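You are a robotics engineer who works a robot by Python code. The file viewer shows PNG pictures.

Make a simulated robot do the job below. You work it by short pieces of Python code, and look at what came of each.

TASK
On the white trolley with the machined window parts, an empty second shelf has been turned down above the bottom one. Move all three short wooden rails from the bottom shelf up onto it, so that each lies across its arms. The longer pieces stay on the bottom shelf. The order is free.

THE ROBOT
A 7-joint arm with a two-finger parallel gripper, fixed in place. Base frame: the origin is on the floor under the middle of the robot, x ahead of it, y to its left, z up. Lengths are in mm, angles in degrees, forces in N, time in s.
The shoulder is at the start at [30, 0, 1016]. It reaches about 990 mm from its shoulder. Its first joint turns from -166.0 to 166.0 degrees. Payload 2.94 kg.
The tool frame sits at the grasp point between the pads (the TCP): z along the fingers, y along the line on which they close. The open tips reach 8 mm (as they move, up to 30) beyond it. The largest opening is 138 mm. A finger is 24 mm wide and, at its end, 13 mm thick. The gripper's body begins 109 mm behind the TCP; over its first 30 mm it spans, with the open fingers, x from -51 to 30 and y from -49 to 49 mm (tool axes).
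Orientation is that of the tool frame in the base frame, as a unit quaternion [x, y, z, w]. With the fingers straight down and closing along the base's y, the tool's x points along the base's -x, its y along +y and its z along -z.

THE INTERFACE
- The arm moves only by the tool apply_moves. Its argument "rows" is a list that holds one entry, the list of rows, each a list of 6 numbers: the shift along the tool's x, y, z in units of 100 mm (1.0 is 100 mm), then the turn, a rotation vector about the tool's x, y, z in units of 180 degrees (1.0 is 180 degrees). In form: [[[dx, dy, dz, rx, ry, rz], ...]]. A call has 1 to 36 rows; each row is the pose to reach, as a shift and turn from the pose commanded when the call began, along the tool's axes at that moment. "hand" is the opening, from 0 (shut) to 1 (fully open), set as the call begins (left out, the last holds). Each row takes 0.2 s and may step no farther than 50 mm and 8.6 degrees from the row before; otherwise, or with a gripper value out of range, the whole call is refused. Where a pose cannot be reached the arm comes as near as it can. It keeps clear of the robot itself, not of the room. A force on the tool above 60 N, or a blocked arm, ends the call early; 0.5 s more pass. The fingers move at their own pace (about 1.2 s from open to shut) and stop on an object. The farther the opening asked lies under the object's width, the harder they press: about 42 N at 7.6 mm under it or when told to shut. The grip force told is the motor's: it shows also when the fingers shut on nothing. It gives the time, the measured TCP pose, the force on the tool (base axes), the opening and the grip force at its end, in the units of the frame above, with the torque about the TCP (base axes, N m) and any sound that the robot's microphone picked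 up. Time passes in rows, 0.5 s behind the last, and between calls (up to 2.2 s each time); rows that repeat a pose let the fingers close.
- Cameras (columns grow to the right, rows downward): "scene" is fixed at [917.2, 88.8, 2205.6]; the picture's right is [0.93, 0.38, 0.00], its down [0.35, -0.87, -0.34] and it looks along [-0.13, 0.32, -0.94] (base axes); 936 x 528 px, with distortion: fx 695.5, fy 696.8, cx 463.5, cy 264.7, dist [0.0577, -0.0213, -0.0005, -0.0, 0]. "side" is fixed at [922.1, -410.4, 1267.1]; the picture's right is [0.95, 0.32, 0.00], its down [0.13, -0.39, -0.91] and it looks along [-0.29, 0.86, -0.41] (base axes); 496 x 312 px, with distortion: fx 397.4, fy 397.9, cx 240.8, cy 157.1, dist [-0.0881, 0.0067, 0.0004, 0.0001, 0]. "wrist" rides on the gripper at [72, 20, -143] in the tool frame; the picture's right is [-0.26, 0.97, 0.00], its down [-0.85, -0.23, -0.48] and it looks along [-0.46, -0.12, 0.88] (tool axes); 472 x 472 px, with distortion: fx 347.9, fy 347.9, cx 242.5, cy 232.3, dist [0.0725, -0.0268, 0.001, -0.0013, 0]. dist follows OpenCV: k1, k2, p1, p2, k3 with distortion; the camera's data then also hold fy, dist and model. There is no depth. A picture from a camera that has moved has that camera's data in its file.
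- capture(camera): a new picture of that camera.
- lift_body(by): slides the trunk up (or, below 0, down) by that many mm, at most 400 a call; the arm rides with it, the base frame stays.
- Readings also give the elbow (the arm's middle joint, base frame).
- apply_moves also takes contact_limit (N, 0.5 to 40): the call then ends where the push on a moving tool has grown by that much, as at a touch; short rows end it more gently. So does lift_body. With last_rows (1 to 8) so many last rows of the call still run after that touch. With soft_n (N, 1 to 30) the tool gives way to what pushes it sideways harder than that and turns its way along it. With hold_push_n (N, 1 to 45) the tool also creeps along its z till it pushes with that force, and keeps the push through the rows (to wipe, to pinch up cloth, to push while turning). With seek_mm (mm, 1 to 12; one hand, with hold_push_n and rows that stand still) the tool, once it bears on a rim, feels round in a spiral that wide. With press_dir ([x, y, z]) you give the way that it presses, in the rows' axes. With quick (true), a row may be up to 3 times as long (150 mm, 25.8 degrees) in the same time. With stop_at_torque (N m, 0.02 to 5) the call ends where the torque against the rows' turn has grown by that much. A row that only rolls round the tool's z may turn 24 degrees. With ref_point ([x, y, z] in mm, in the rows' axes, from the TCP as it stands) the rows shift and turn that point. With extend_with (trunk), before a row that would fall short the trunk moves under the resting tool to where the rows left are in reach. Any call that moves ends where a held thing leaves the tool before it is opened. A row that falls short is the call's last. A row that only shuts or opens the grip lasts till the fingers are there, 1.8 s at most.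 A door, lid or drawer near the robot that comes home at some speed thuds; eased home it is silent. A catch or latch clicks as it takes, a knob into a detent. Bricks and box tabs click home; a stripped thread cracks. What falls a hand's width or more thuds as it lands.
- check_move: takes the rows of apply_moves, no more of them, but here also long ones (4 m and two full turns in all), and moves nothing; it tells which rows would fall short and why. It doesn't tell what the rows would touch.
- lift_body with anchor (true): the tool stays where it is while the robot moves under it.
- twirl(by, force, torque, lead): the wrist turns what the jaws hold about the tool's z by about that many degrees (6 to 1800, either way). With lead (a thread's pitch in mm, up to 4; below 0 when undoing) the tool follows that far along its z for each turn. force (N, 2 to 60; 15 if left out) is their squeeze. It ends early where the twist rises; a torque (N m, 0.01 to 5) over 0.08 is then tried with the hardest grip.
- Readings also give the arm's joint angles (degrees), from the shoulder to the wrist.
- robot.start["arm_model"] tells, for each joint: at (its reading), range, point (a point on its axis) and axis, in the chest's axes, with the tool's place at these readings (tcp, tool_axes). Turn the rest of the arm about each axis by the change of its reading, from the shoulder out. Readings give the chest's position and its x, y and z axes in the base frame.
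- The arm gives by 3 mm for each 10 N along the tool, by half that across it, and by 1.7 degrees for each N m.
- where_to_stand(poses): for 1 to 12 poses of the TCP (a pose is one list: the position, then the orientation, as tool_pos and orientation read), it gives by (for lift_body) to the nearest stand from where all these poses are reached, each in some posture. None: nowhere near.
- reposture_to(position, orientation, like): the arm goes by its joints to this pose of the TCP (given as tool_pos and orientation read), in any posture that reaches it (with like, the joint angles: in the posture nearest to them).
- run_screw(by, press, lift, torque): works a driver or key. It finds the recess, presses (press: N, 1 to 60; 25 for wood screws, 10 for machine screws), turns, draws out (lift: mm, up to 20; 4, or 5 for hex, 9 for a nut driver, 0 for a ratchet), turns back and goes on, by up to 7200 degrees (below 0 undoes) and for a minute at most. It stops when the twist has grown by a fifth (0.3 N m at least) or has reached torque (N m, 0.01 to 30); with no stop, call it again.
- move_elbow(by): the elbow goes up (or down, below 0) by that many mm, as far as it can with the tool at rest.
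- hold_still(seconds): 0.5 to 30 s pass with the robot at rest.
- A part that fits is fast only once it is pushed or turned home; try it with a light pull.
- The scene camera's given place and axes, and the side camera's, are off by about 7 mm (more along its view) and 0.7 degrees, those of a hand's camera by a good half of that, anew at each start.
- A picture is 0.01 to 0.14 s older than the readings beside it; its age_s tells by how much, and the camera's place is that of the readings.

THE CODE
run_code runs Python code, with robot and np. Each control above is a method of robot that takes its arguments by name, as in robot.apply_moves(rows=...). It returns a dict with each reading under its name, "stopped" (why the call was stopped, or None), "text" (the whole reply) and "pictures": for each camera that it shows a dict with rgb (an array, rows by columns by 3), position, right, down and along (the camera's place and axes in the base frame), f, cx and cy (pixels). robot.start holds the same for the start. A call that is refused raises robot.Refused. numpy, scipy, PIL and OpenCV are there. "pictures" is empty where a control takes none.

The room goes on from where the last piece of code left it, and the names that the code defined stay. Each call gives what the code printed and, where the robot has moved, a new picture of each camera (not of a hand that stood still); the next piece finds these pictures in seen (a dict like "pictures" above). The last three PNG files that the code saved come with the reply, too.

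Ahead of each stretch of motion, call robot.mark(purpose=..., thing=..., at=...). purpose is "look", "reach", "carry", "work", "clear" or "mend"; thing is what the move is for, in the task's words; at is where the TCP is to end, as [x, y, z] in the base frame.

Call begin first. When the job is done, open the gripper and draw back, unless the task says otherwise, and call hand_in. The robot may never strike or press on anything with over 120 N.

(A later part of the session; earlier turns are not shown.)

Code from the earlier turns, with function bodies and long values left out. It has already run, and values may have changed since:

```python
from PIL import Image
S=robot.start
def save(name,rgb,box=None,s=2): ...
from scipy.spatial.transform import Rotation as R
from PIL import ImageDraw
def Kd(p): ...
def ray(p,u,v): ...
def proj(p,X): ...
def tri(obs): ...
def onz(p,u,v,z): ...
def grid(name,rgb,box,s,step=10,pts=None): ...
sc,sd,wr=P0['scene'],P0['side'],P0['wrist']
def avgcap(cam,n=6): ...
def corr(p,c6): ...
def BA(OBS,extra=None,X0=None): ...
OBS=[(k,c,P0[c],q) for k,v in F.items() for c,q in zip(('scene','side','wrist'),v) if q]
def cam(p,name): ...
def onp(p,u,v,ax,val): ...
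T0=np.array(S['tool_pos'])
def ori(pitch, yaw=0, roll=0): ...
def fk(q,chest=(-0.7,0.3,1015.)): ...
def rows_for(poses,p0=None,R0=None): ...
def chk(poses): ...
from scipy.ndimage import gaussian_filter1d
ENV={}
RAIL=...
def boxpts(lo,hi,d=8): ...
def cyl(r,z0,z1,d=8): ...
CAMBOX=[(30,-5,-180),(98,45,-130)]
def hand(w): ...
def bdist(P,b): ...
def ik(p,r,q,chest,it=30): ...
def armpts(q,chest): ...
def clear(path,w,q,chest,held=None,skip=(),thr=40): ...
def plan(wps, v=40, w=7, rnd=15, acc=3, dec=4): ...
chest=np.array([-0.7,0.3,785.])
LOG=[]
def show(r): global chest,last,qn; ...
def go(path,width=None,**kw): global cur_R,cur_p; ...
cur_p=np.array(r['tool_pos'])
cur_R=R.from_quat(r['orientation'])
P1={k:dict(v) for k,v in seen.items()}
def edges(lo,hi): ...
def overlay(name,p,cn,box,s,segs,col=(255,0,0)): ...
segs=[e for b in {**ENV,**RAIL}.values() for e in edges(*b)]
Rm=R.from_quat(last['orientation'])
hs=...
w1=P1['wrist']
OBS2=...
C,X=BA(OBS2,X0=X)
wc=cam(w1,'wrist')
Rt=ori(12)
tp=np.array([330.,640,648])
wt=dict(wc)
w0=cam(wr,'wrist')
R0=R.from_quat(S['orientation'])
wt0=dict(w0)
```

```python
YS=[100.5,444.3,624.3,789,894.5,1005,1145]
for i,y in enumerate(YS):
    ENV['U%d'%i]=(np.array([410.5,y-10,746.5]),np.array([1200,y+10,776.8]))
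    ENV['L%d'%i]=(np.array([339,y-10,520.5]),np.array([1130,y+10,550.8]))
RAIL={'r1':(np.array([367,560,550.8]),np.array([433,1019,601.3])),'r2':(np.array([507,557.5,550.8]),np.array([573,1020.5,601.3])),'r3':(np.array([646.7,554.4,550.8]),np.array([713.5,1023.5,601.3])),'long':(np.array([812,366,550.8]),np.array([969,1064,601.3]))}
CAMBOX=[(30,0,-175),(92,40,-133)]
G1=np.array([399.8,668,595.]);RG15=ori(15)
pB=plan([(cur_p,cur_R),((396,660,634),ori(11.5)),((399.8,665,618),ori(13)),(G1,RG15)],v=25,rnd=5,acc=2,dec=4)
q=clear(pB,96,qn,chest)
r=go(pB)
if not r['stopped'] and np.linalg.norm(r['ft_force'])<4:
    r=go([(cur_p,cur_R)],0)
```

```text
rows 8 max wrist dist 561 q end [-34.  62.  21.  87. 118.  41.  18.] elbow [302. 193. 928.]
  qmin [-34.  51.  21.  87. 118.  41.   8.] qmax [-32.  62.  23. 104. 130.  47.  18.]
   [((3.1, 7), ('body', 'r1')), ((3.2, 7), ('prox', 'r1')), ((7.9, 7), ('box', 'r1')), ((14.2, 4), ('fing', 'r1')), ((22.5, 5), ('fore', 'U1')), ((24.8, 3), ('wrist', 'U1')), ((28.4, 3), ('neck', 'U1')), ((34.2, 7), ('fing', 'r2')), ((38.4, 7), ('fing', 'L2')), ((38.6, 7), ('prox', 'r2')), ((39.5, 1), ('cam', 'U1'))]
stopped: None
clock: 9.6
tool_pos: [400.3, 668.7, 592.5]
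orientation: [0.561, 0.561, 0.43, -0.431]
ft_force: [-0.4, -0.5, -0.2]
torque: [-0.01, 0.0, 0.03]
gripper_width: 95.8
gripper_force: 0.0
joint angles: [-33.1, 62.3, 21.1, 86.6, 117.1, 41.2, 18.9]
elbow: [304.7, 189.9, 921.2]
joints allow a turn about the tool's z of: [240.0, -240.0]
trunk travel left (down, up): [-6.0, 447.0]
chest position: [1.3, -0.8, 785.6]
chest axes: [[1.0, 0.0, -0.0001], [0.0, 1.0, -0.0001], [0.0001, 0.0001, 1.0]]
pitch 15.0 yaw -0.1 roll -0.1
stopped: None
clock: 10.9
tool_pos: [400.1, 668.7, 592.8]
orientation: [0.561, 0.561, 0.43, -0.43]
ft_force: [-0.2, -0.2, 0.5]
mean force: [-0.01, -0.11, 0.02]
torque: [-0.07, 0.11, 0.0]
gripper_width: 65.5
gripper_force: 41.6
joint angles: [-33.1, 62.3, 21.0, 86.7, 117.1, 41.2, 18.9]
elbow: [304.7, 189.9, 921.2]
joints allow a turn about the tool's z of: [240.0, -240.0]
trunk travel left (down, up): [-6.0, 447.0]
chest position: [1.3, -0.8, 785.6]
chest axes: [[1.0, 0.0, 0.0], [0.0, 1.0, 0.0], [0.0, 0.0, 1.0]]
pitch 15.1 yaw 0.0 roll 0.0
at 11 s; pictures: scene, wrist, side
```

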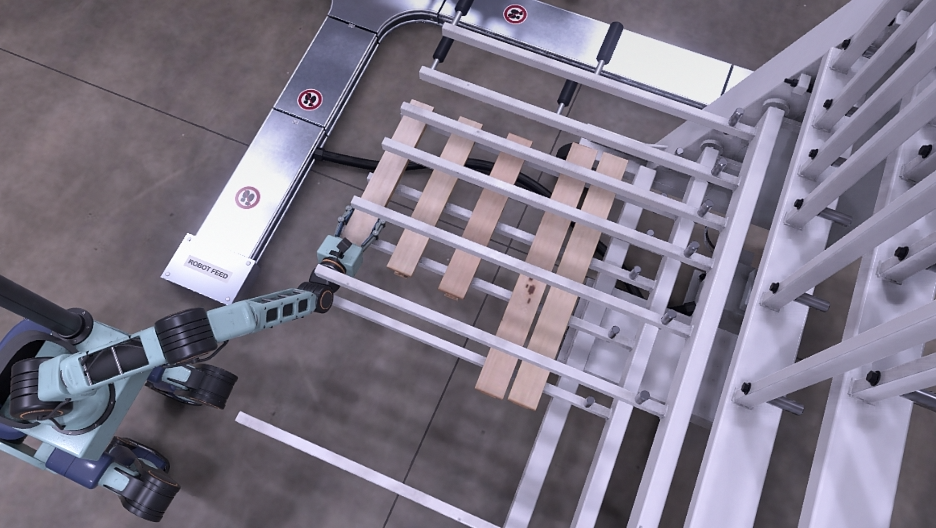

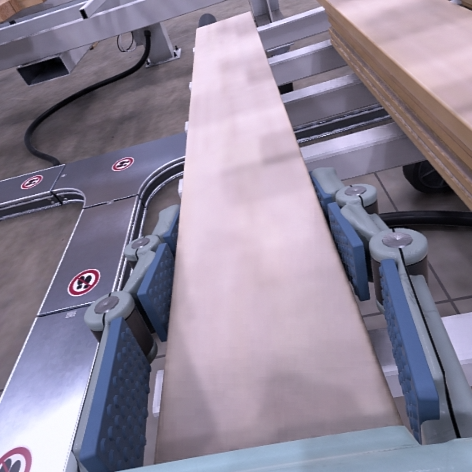

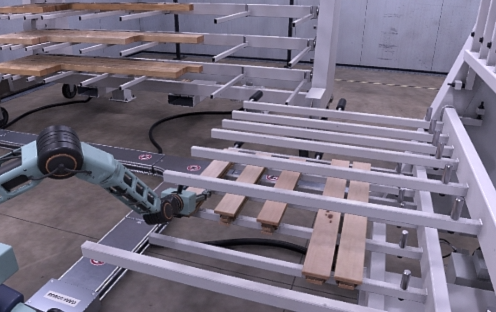

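```python
Pg1={k:dict(v) for k,v in seen.items()}
robot.mark(purpose='carry',thing='first short wooden rail',at=[680,488,821])
p=plan([(cur_p,cur_R),((399.8,668,614),ori(13))],v=8,acc=1.5,dec=1.5)
r=go(p+[p[-1]]*2)
save('a.png',Pg1['wrist']['rgb'],None,2.5)
w=robot.capture(camera='wrist')['pictures']['wrist'];save('b.png',w['rgb'],None,2.5)
```

```text
stopped: None
clock: 13.0
tool_pos: [401.5, 667.4, 614.0]
orientation: [0.554, 0.555, 0.439, -0.439]
ft_force: [-0.2, -0.4, -5.6]
mean force: [-0.05, -0.21, -5.68]
torque: [-0.7, -0.01, 0.0]
gripper_width: 65.5
gripper_force: 41.0
joint angles: [-32.3, 60.5, 21.8, 88.0, 117.9, 42.1, 18.4]
elbow: [298.9, 185.8, 934.3]
joints allow a turn about the tool's z of: [240.0, -240.0]
trunk travel left (down, up): [-6.0, 447.0]
chest position: [1.5, -0.5, 785.6]
chest axes: [[1.0, 0.0, -0.0003], [0.0, 1.0, -0.0007], [0.0003, 0.0007, 1.0]]
pitch 13.3 yaw -0.1 roll 0.1
at 13 s; pictures: scene, wrist, side, a.png, b.png
```

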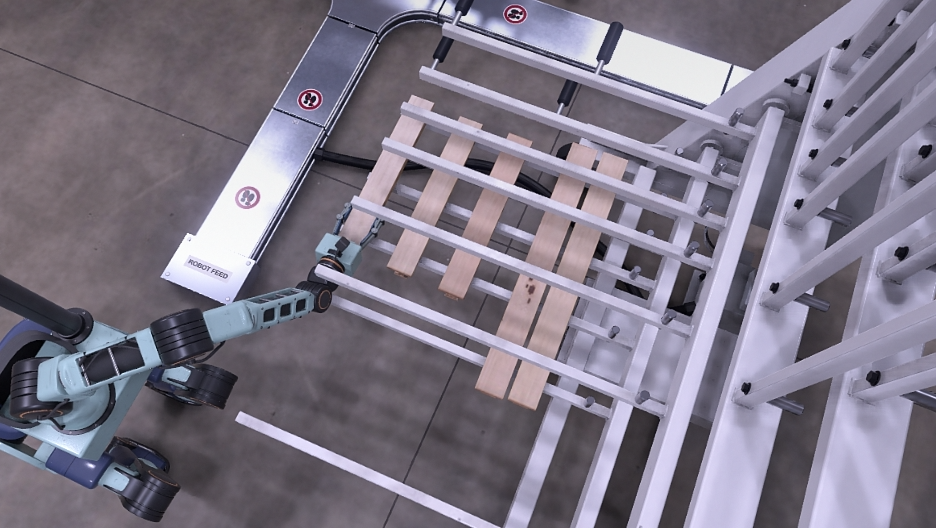

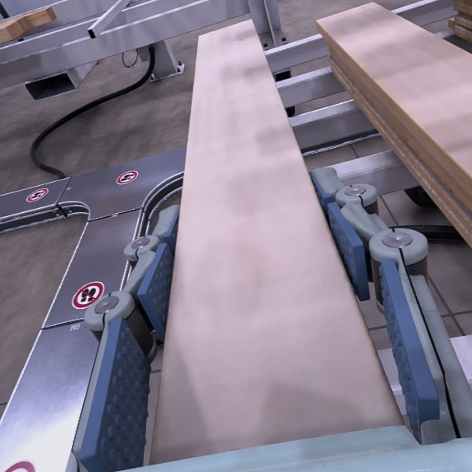

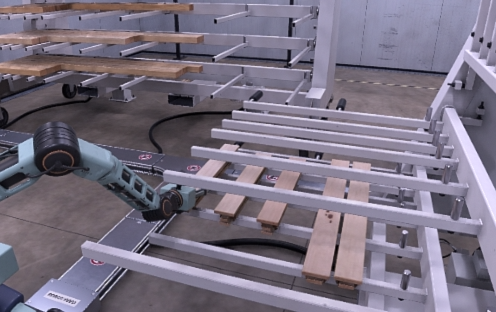

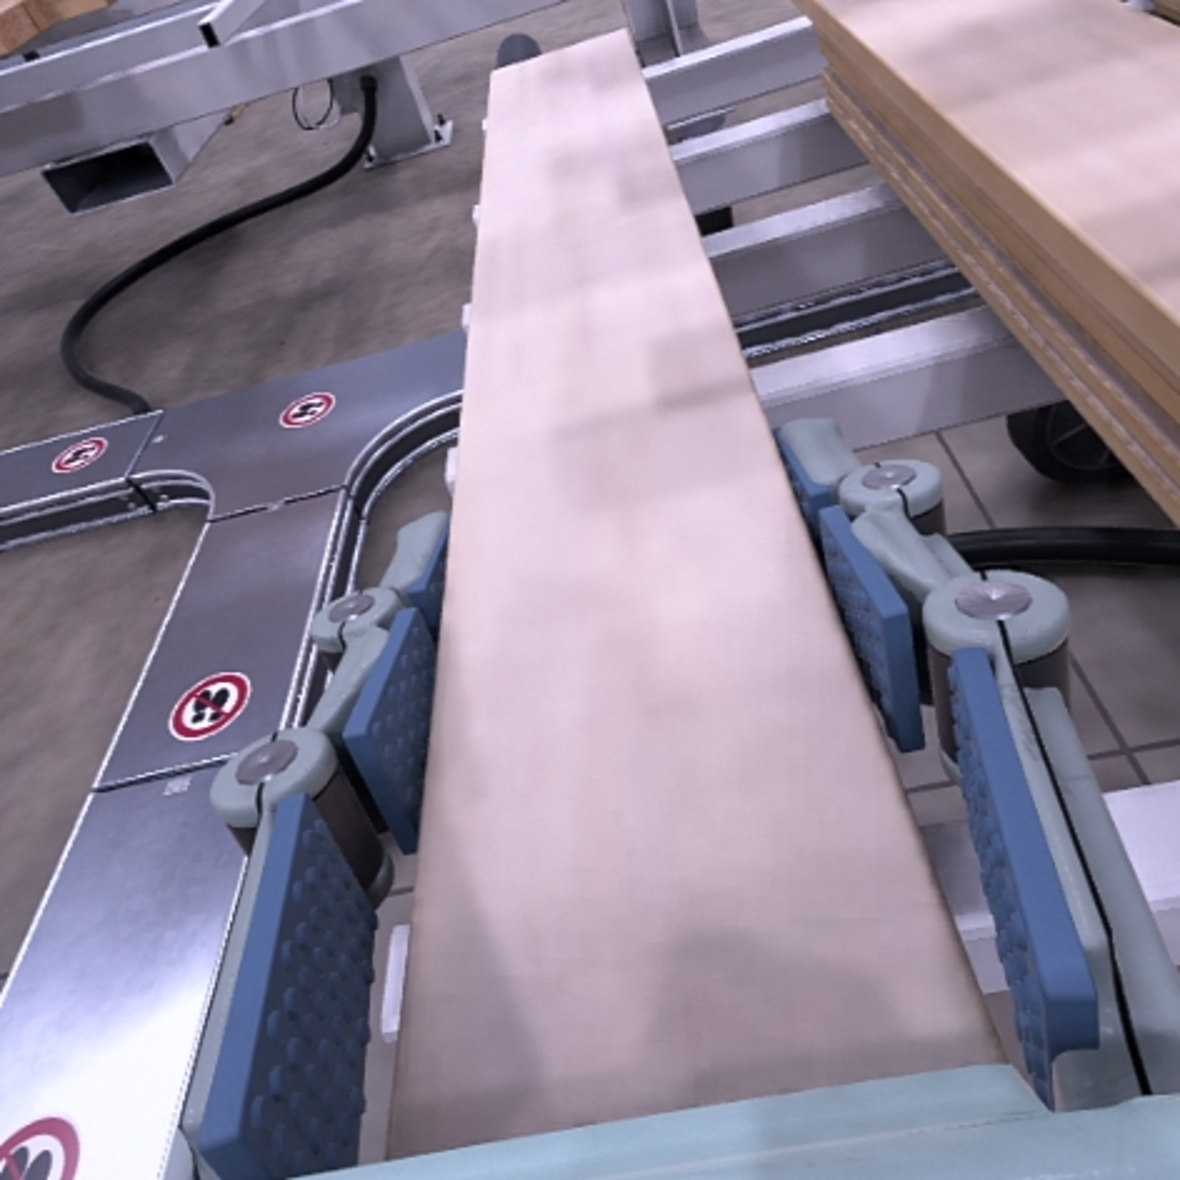

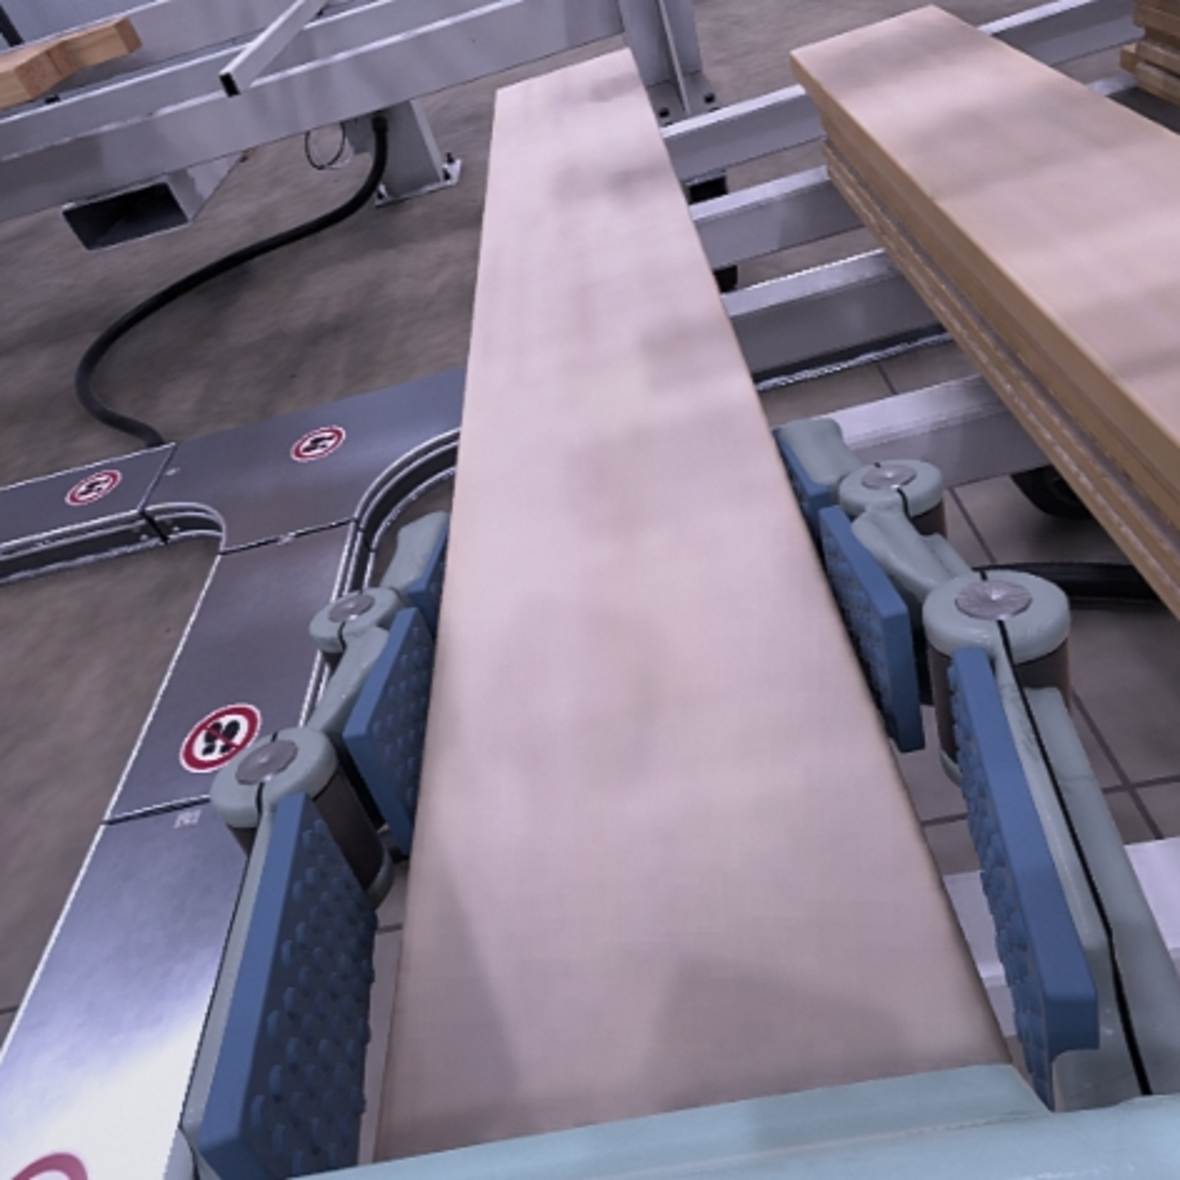

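```python
def endrow(rgb,cols=(210,225,240),lo=5,hi=120):
    out=[]
    for c in cols:
        g=rgb[lo:hi,c-2:c+3].astype(float).mean(1);g=g[:,0]
        d=np.diff(gaussian_filter1d(g,.8));i=int(np.argmax(d));a,b,e=d[i-1],d[i],d[i+1]
        out.append(round(lo+i+.5+.5*(a-e)/(a-2*b+e),2))
    return out
print(endrow(Pg1['wrist']['rgb']),endrow(w['rgb']),endrow(seen['wrist']['rgb']))
r=robot.hold_still(seconds=1.0);print(r['text'])
w2=robot.capture(camera='wrist')['pictures']['wrist'];print(endrow(w2['rgb']))
```

```text
[np.float64(23.56), np.float64(18.64), np.float64(13.76)] [np.float64(31.51), np.float64(26.68), np.float64(21.86)] [np.float64(31.5), np.float64(26.68), np.float64(21.85)]
clock: 14.0
tool_pos: [399.9, 666.6, 614.2]
orientation: [0.554, 0.553, 0.439, -0.44]
ft_force: [0.3, 0.4, -5.5]
mean force: [-0.01, -0.02, -5.93]
torque: [-0.67, -0.01, 0.01]
gripper_width: 65.5
gripper_force: 41.3
joint angles: [-32.2, 60.7, 21.9, 88.2, 118.2, 42.5, 18.0]
elbow: [301.1, 185.7, 934.4]
trunk travel left (down, up): [-6.0, 447.0]
chest position: [1.5, -0.4, 785.6]
chest axes: [[1.0, 0.0, -0.0004], [0.0, 1.0, -0.0007], [0.0004, 0.0007, 1.0]]
[np.float64(31.56), np.float64(26.73), np.float64(21.84)]
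at 14 s; pictures: scene, wrist, side
```

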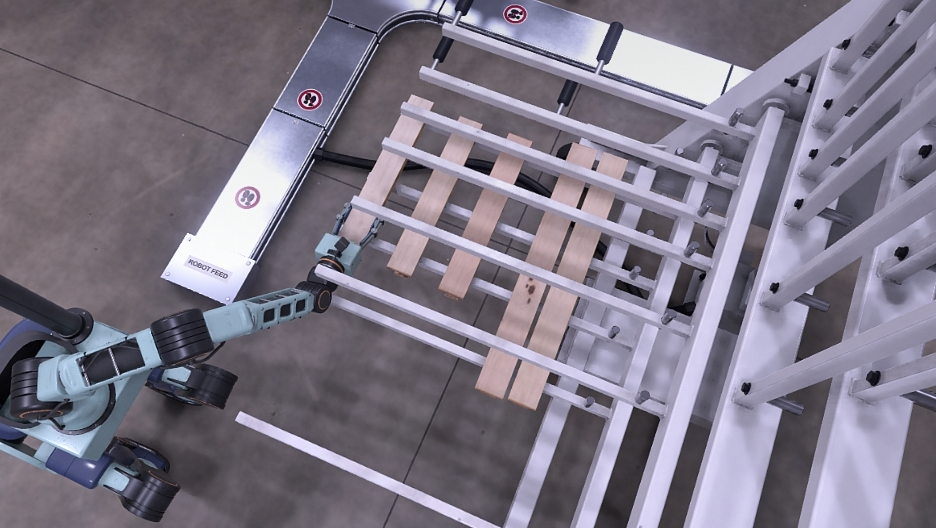

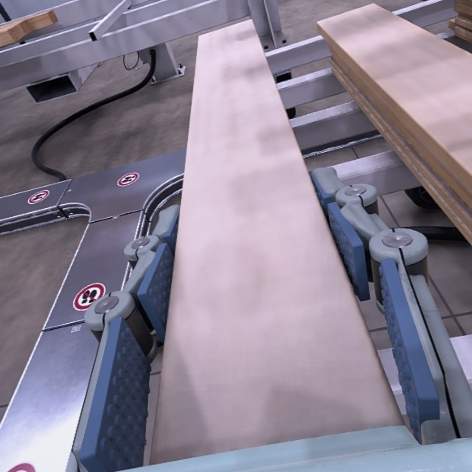

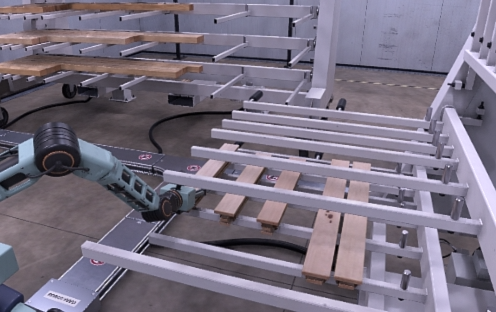

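```python
held=ori(13.5).inv().apply(boxpts(*RAIL['r1'],15)-[400,668.7,592.8])
pC=plan([(cur_p,cur_R),((312,662,626),ori(13)),((312,560,872),ori(13)),((640,497,856),ori(13)),((682,494,836),ori(13))],v=30,rnd=24,acc=4,dec=5)
q=clear(pC,66,qn,chest,held,skip=('r1',))
c=chk(pC)['text'];print(c)
if c=='every row is in reach':
    r=go(pC)
    print(endrow(robot.capture(camera='wrist')['pictures']['wrist']['rgb']))
```

```text
rows 30 max wrist dist 699 q end [-16.  64.  13.  34.  67.  66.  87.] elbow [356.  98. 911.]
  qmin [-35.  17.  13.  34.  67.  39.   6.] qmax [-13.  64.  31. 116. 134.  66.  87.]
   [((16.8, 29), ('held', 'U1')), ((18.3, 29), ('held', 'U2')), ((19.7, 29), ('held', 'U3')), ((21.0, 0), ('fore', 'U1')), ((21.3, 0), ('held', 'L2')), ((22.7, 0), ('held', 'L3')), ((23.7, 0), ('held', 'L4')), ((24.6, 0), ('held', 'L5')), ((29.9, 1), ('wrist', 'U1')), ((38.7, 0), ('neck', 'U1'))]
every row is in reach
stopped: None
clock: 20.6
tool_pos: [682.8, 493.6, 834.5]
orientation: [0.557, 0.551, 0.441, -0.439]
ft_force: [0.1, 0.3, -4.8]
torque: [-0.7, 0.01, -0.01]
gripper_width: 65.5
gripper_force: 41.2
joint angles: [-16.0, 64.3, 11.6, 33.8, 68.5, 66.2, 87.6]
elbow: [355.0, 98.1, 909.8]
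joints allow a turn about the tool's z of: [80.0, -260.0]
trunk travel left (down, up): [-6.0, 447.0]
chest position: [1.0, -0.7, 785.0]
chest axes: [[1.0, 0.0, -0.0006], [0.0, 1.0, -0.0006], [0.0006, 0.0006, 1.0]]
pitch 13.1 yaw 0.4 roll -0.2
[np.float64(31.55), np.float64(26.7), np.float64(21.84)]
at 21 s; pictures: scene, wrist, side
```

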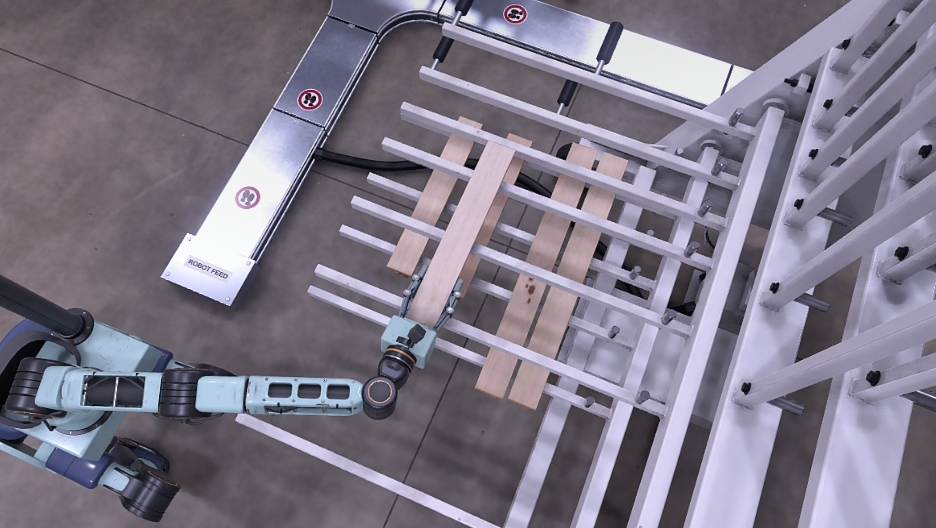

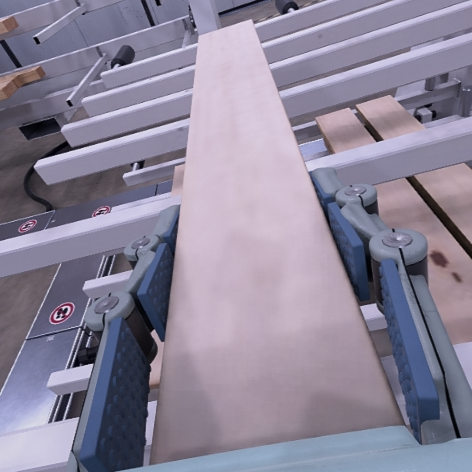

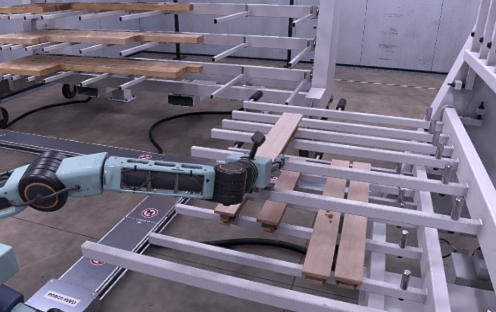

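```python
p=plan([(cur_p,cur_R),((682,494,817),ori(13.7))],v=5,acc=1,dec=3)
r=go(p+[p[-1]]*2,contact_limit=7)
```

```text
stopped: stopped in row 8: the force on the tool changed by as much as was asked; the commanded pose now lies on the row's line, as far along as the tool got
clock: 22.7
tool_pos: [684.1, 493.6, 819.2]
orientation: [0.555, 0.558, 0.435, -0.437]
ft_force: [-0.1, -2.1, -2.4]
mean force: [-0.58, 0.98, 1.11]
torque: [-0.45, 0.11, 0.02]
gripper_width: 65.5
gripper_force: 41.4
joint angles: [-16.0, 65.3, 11.7, 34.0, 68.1, 66.3, 86.4]
elbow: [357.0, 103.3, 902.4]
joints allow a turn about the tool's z of: [80.0, -260.0]
trunk travel left (down, up): [-4.0, 449.0]
chest position: [0.8, -0.9, 785.0]
chest axes: [[1.0, 0.0, -0.0002], [0.0, 1.0, -0.0002], [0.0002, 0.0002, 1.0]]
stopped in row 8: the force on the tool changed by as much as was asked; the commanded pose now lies on the row's line, as far along as the tool got
pitch 13.8 yaw -0.3 roll 0.0
at 23 s; pictures: scene, wrist, side
```

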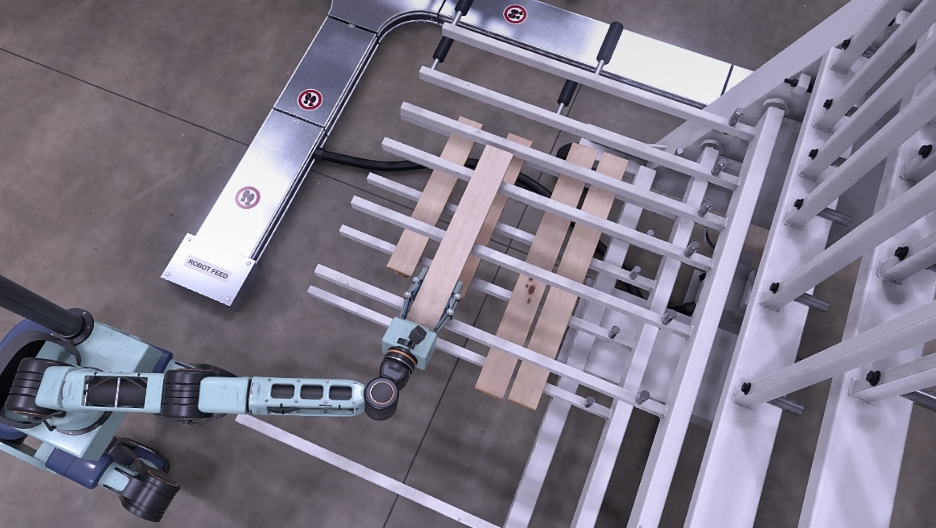

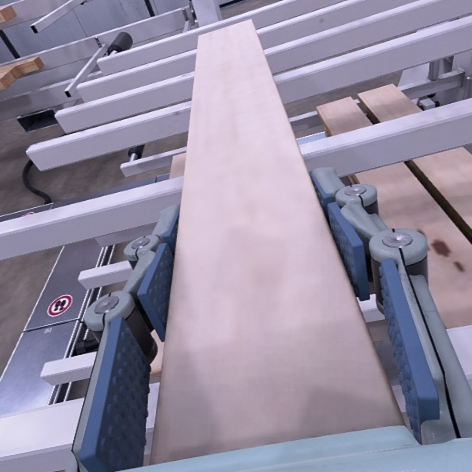

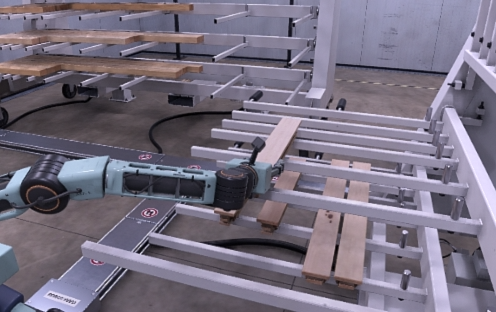

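```python
cur_p=np.array([682,494,819.2]);cur_R=ori(13.7)
G2=np.array([540,665.5,594.])
pD=plan([(cur_p,cur_R),((680,489,872),ori(13)),((600,492,872),ori(13))],v=25,rnd=8,acc=2,dec=.1)
pE=plan([pD[-1],((296,545,866),ori(12.5)),((296,652,645),ori(11.5)),((470,658,636),ori(11.5)),((538,659,634),ori(11.5))],v=45,rnd=25,acc=.9,dec=4)
print(np.round([np.linalg.norm(a[0]-b[0]) for a,b in zip((pD+pE)[1:],pD+pE)]))
RAIL['r1']=(np.array([650,385,776.8]),np.array([717,845,827.3]))
q=clear(pD+pE,96,qn,chest)
c=chk(pD+pE)['text'];print(c)
```

```text
[17. 22. 16. 22. 22. 22. 24. 43. 43. 43. 43. 43. 41. 32. 40. 43. 43. 43.
 39. 32. 41. 43. 43. 38. 27. 16.  5.]
rows 28 max wrist dist 701 q end [-29.  70.  17.  60.  93.  46.  48.] elbow [330. 180. 876.]
  qmin [-34.  15.  11.  32.  68.  42.   3.] qmax [-12.  70.  31. 120. 136.  68.  90.]
   [((3.4, 0), ('body', 'r1')), ((4.3, 0), ('prox', 'r1')), ((7.4, 0), ('box', 'r1')), ((12.2, 1), ('fing', 'r1')), ((14.9, 27), ('wrist', 'U1')), ((16.9, 25), ('fing', 'r2')), ((19.1, 27), ('box', 'r2')), ((22.4, 22), ('neck', 'U1')), ((26.4, 27), ('fore', 'U1')), ((27.5, 27), ('body', 'r2')), ((33.4, 26), ('prox', 'r2'))]
every row is in reach
at 23 s; pictures: scene, wrist, side
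```

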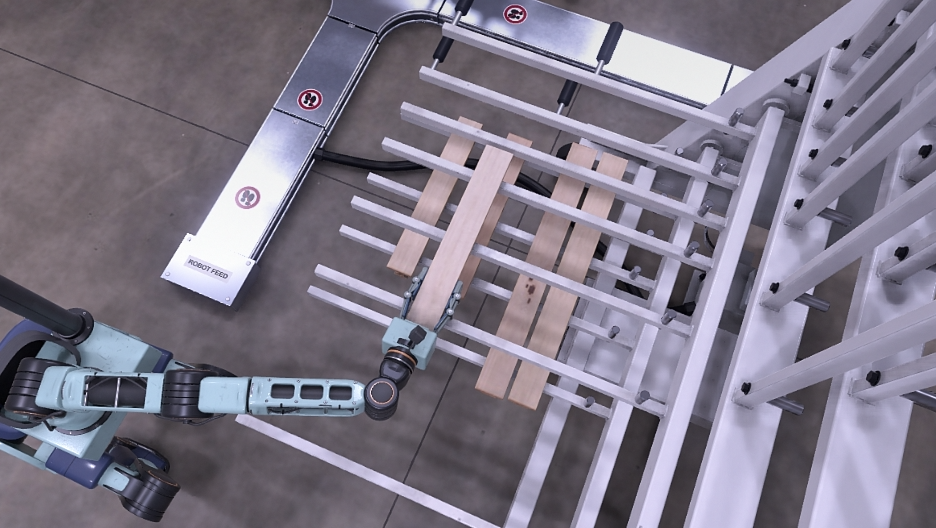

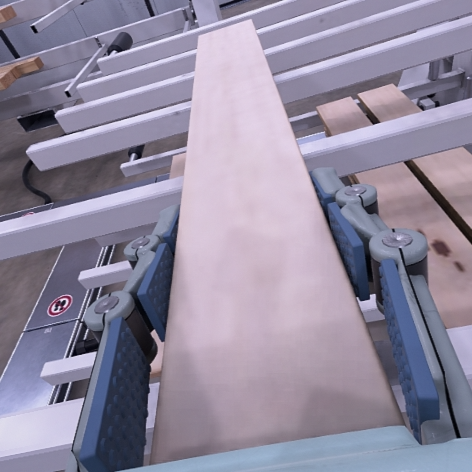

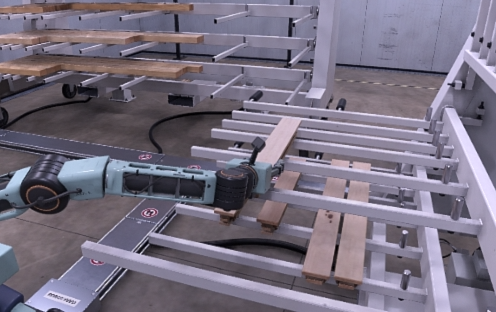

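```python
pD=plan([(cur_p,cur_R),((681,490,858),ori(13)),((668,489,868),ori(13))],v=25,rnd=5,acc=2,dec=1.5)
def chain(*ps): return [x for p in ps for x in p]
pE1=plan([pD[-1],((296,540,868),ori(12.5)),((296,642,642),ori(10.5)),((470,646,635),ori(10))],v=45,rnd=25,acc=2.5,dec=1)
pE2=plan([pE1[-1],((537,650,633),ori(10)),((540,660,616),ori(12.5)),(G2,RG15)],v=26,rnd=6,acc=.1,dec=4)
pE=pE1+pE2
print(np.round([np.linalg.norm(a[0]-b[0]) for a,b in zip((pD+pE)[1:],pD+pE)]))
q=clear(pD+pE,96,qn,chest)
c=chk(pD+pE)['text'];print(c)
if c=='every row is in reach':
    robot.mark(purpose='clear',thing='first short wooden rail',at=[668,489,868])
    r=go([(cur_p,cur_R)]*3+pD,96)
    if not r['stopped'] and r['gripper_width']>90 and abs(r['ft_force'][2])<2.5:
        robot.mark(purpose='reach',thing='second short wooden rail',at=G2.tolist())
        r=go(pE)
```

```text
[18. 22.  8.  9. 26. 44. 44. 44. 44. 44. 44. 43. 34. 38. 43. 44. 44. 41.
 32. 41. 44. 44. 22. 22. 22. 21. 17. 14.  8.  3.]
rows 31 max wrist dist 700 q end [-32.  74.  14.  55.  92.  45.  51.] elbow [328. 194. 852.]
  qmin [-33.  15.  12.  33.  68.  43.   2.] qmax [-12.  74.  31. 121. 136.  67.  88.]
   [((2.7, 30), ('prox', 'r2')), ((2.8, 30), ('body', 'r2')), ((3.7, 0), ('body', 'r1')), ((4.6, 0), ('prox', 'r1')), ((7.5, 0), ('box', 'r1')), ((7.9, 30), ('box', 'r2')), ((12.4, 1), ('fing', 'r1')), ((14.5, 27), ('fing', 'r2')), ((25.4, 27), ('wrist', 'U1')), ((28.7, 28), ('fore', 'U1')), ((31.5, 21), ('cam', 'U1')), ((31.5, 21), ('neck', 'U1'))]
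every row is in reach
stopped: None
clock: 25.9
tool_pos: [670.2, 488.7, 867.5]
orientation: [0.553, 0.555, 0.44, -0.439]
ft_force: [1.0, -0.4, -0.2]
torque: [0.0, 0.02, -0.03]
gripper_width: 95.3
gripper_force: 0.1
joint angles: [-15.2, 59.3, 12.4, 38.5, 68.0, 66.3, 87.8]
elbow: [343.8, 90.2, 940.3]
joints allow a turn about the tool's z of: [80.0, -270.0]
trunk travel left (down, up): [-4.0, 449.0]
chest position: [0.7, -1.0, 785.0]
chest axes: [[1.0, 0.0, 0.0], [0.0, 1.0, 0.0], [0.0, 0.0, 1.0]]
pitch 13.1 yaw -0.0 roll 0.2
stopped: None
clock: 31.7
tool_pos: [539.5, 663.8, 592.2]
orientation: [0.561, 0.561, 0.43, -0.431]
ft_force: [-0.1, 0.7, -0.5]
torque: [0.04, -0.02, 0.01]
gripper_width: 95.3
gripper_force: 0.1
joint angles: [-31.6, 74.1, 14.2, 55.4, 91.2, 44.6, 50.8]
elbow: [328.9, 190.4, 851.5]
joints allow a turn about the tool's z of: [120.0, -220.0]
trunk travel left (down, up): [-4.0, 449.0]
chest position: [0.7, -1.0, 785.1]
chest axes: [[1.0, 0.0, 0.0], [0.0, 1.0, 0.0], [0.0, 0.0, 1.0]]
pitch 15.0 yaw -0.1 roll -0.1
at 32 s; pictures: scene, wrist, side
```

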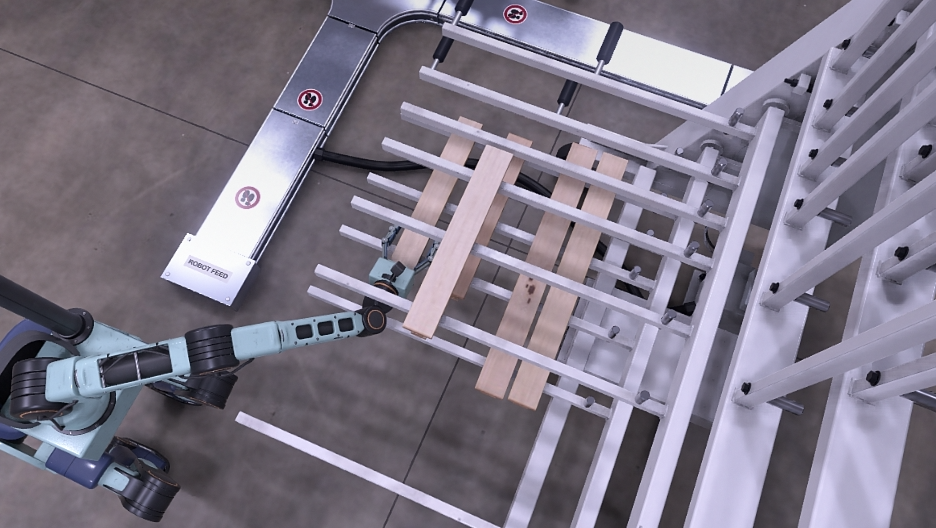

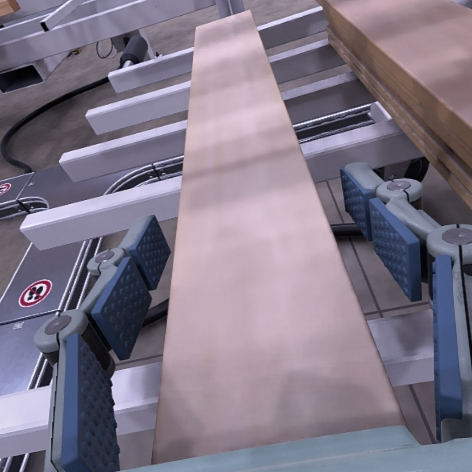

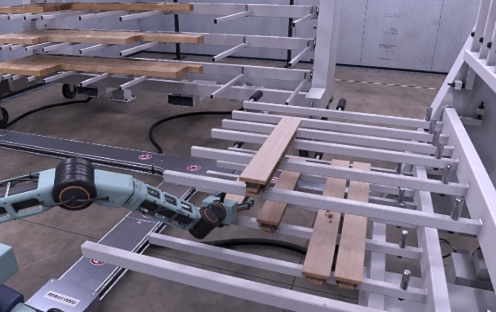

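```python
Pg2={k:dict(v) for k,v in seen.items()}
def wcap(): return robot.capture(camera='wrist')['pictures']['wrist']
r=go([(cur_p,cur_R)],0);zg=r['tool_pos'][2];yg=r['tool_pos'][1]
e0=endrow(wcap()['rgb']);print(e0)
robot.mark(purpose='carry',thing='second short wooden rail',at=[572,492,819])
p=plan([(cur_p,cur_R),((540,664,613),ori(13))],v=8,acc=1.5,dec=1.5)
r=go(p);e1=endrow(wcap()['rgb']);print(e1)
ok=(not r['stopped']) and r['ft_force'][2]<-4.3 and np.mean(e1)-np.mean(e0)<12 and 62<r['gripper_width']<69
held=ori(13.5).inv().apply(boxpts(*RAIL['r2'],15)-[540,yg,zg])
pC=plan([(cur_p,cur_R),((310,658,620),ori(13)),((310,545,872),ori(13)),((535,495,856),ori(13)),((572,492,836),ori(13))],v=32,rnd=24,acc=4,dec=5)
q=clear(pC,66,qn,chest,held,skip=('r2',))
c=chk(pC)['text'];print(c,ok)
if ok and c=='every row is in reach':
    r=go(pC);print(endrow(wcap()['rgb']))
```

```text
stopped: None
clock: 32.9
tool_pos: [539.5, 663.7, 592.4]
orientation: [0.561, 0.561, 0.43, -0.431]
ft_force: [-0.3, 0.5, 0.3]
mean force: [0.1, 0.15, 0.14]
torque: [0.07, -0.03, -0.14]
gripper_width: 66.6
gripper_force: 41.7
joint angles: [-31.6, 74.1, 14.2, 55.4, 91.2, 44.6, 50.9]
elbow: [328.9, 190.4, 851.5]
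joints allow a turn about the tool's z of: [120.0, -220.0]
trunk travel left (down, up): [-4.0, 449.0]
chest position: [0.7, -1.0, 785.1]
chest axes: [[1.0, 0.0, 0.0], [0.0, 1.0, 0.0], [0.0, 0.0, 1.0]]
pitch 15.0 yaw -0.1 roll -0.1
[np.float64(22.22), np.float64(17.19), np.float64(12.38)]
stopped: None
clock: 34.5
tool_pos: [539.8, 663.6, 609.9]
orientation: [0.553, 0.557, 0.436, -0.44]
ft_force: [0.2, -0.4, -6.1]
torque: [-0.75, 0.0, -0.01]
gripper_width: 66.6
gripper_force: 41.5
joint angles: [-30.9, 72.6, 15.1, 56.5, 91.4, 45.5, 50.5]
elbow: [329.1, 189.7, 860.4]
joints allow a turn about the tool's z of: [120.0, -220.0]
trunk travel left (down, up): [-4.0, 449.0]
chest position: [0.9, -0.6, 785.1]
chest axes: [[1.0, 0.0, -0.0005], [0.0, 1.0, -0.0008], [0.0005, 0.0008, 1.0]]
pitch 13.4 yaw -0.5 roll -0.1
[np.float64(27.32), np.float64(22.4), np.float64(17.59)]
rows 29 max wrist dist 653 q end [-9. 43. 22. 77. 76. 54. 66.] elbow [ 294.   54. 1027.]
  qmin [-33.  16.  16.  58.  76.  40.   3.] qmax [ -8.  72.  35. 118. 134.  54.  66.]
   [((17.2, 28), ('held', 'U1')), ((18.7, 28), ('held', 'U2')), ((20.0, 28), ('fing', 'r1')), ((20.2, 28), ('held', 'U3')), ((20.3, 0), ('held', 'L2')), ((21.8, 0), ('held', 'L3')), ((22.7, 0), ('held', 'L4')), ((23.3, 0), ('wrist', 'U1')), ((23.7, 0), ('held', 'L5')), ((24.2, 28), ('prox', 'r1')), ((24.3, 4), ('fore', 'U1')), ((29.9, 28), ('body', 'r1'))]
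every row is in reach True
stopped: None
clock: 41.0
tool_pos: [574.1, 491.9, 833.5]
orientation: [0.553, 0.551, 0.444, -0.439]
ft_force: [-0.5, -0.2, -4.7]
torque: [-0.74, 0.02, -0.02]
gripper_width: 66.6
gripper_force: 40.9
joint angles: [-11.2, 42.5, 18.5, 77.3, 79.0, 55.9, 65.0]
elbow: [292.5, 63.5, 1026.9]
joints allow a turn about the tool's z of: [100.0, -310.0]
trunk travel left (down, up): [-4.0, 449.0]
chest position: [0.9, 0.8, 782.2]
chest axes: [[1.0, 0.0, -0.0006], [0.0, 1.0, -0.0006], [0.0006, 0.0006, 1.0]]
pitch 12.7 yaw 0.4 roll 0.2
[np.float64(26.92), np.float64(22.18), np.float64(17.31)]
at 41 s; pictures: scene, wrist, side
```

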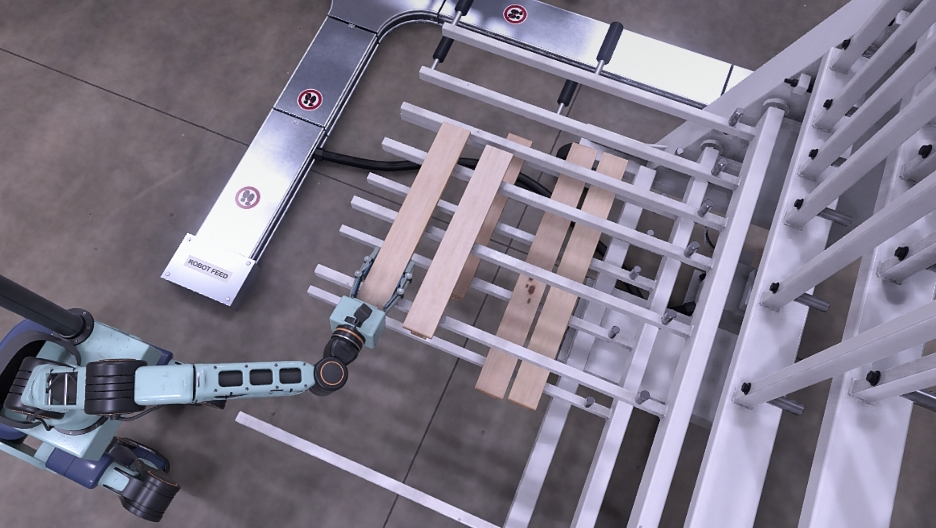

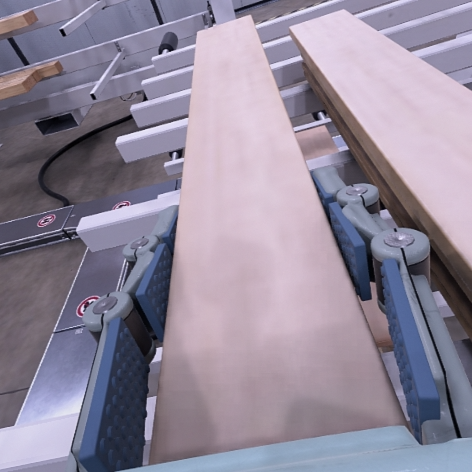

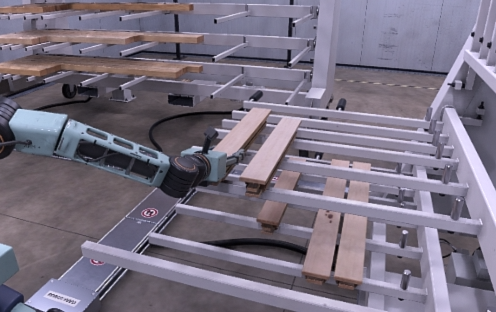

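```python
p=plan([(cur_p,cur_R),((572,492,816.5),ori(14.1))],v=5,acc=1,dec=3)
r=go(p+[p[-1]]*2,contact_limit=6)
if r['stopped']: cur_p=np.array([572,492,r['tool_pos'][2]]);cur_R=ori(14)
def armpts(q,chest):
    t,M,p,ax=fk(q,chest)
    def along(P,o,z):
        z=z/np.linalg.norm(z);return R.align_vectors([z],[[0,0,1]])[0].apply(P)+o
    return {'wrist':along(cyl(37,-44,44),p[5],ax[5]),'fore':along(cyl(50,-310,-40,15),p[5],ax[4]),'elbow':along(cyl(50,-52,52,13),p[3],ax[3]),'upper':along(cyl(58,0,320,20),p[1],ax[2])},p
rr=LOG[7];print(rr['tool_pos'])
A,jp=armpts(np.array(rr['joint angles']),np.array(rr['chest position']));Pa=np.vstack(list(A.values()))
def dots(name,p,cn,box,s,Pts):
    pc=cam(p,cn);im=Image.fromarray(p['rgb']).crop(box);im=im.resize((int(im.width*s),int(im.height*s)),Image.BICUBIC);d=ImageDraw.Draw(im)
    for x,y in (proj(pc,Pts)-box[:2]+.5)*s: d.ellipse([x-1,y-1,x+1,y+1],fill=(255,0,0))
    im.save(name)
dots('a.png',Pg2['scene'],'scene',(130,270,420,440),5,Pa);dots('b.png',Pg2['side'],'side',(0,130,260,280),5.5,Pa)
```

```text
stopped: stopped in row 7: the force on the tool changed by as much as was asked; the commanded pose now lies on the row's line, as far along as the tool got
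clock: 42.8
tool_pos: [572.4, 492.3, 818.9]
orientation: [0.556, 0.559, 0.434, -0.436]
ft_force: [0.4, 0.8, -1.0]
torque: [-0.96, 0.0, 0.02]
gripper_width: 66.6
gripper_force: 40.8
joint angles: [-11.6, 43.4, 18.1, 77.1, 77.8, 55.8, 65.0]
elbow: [293.6, 66.1, 1022.0]
joints allow a turn about the tool's z of: [100.0, -310.0]
trunk travel left (down, up): [-4.0, 450.0]
chest position: [0.7, 0.7, 782.2]
chest axes: [[1.0, 0.0, -0.0002], [0.0, 1.0, -0.0003], [0.0002, 0.0003, 1.0]]
stopped in row 7: the force on the tool changed by as much as was asked; the commanded pose now lies on the row's line, as far along as the tool got
pitch 14.1 yaw -0.3 roll 0.0
[539.5, 663.8, 592.2]
at 43 s; pictures: scene, wrist, side, a.png, b.png
```

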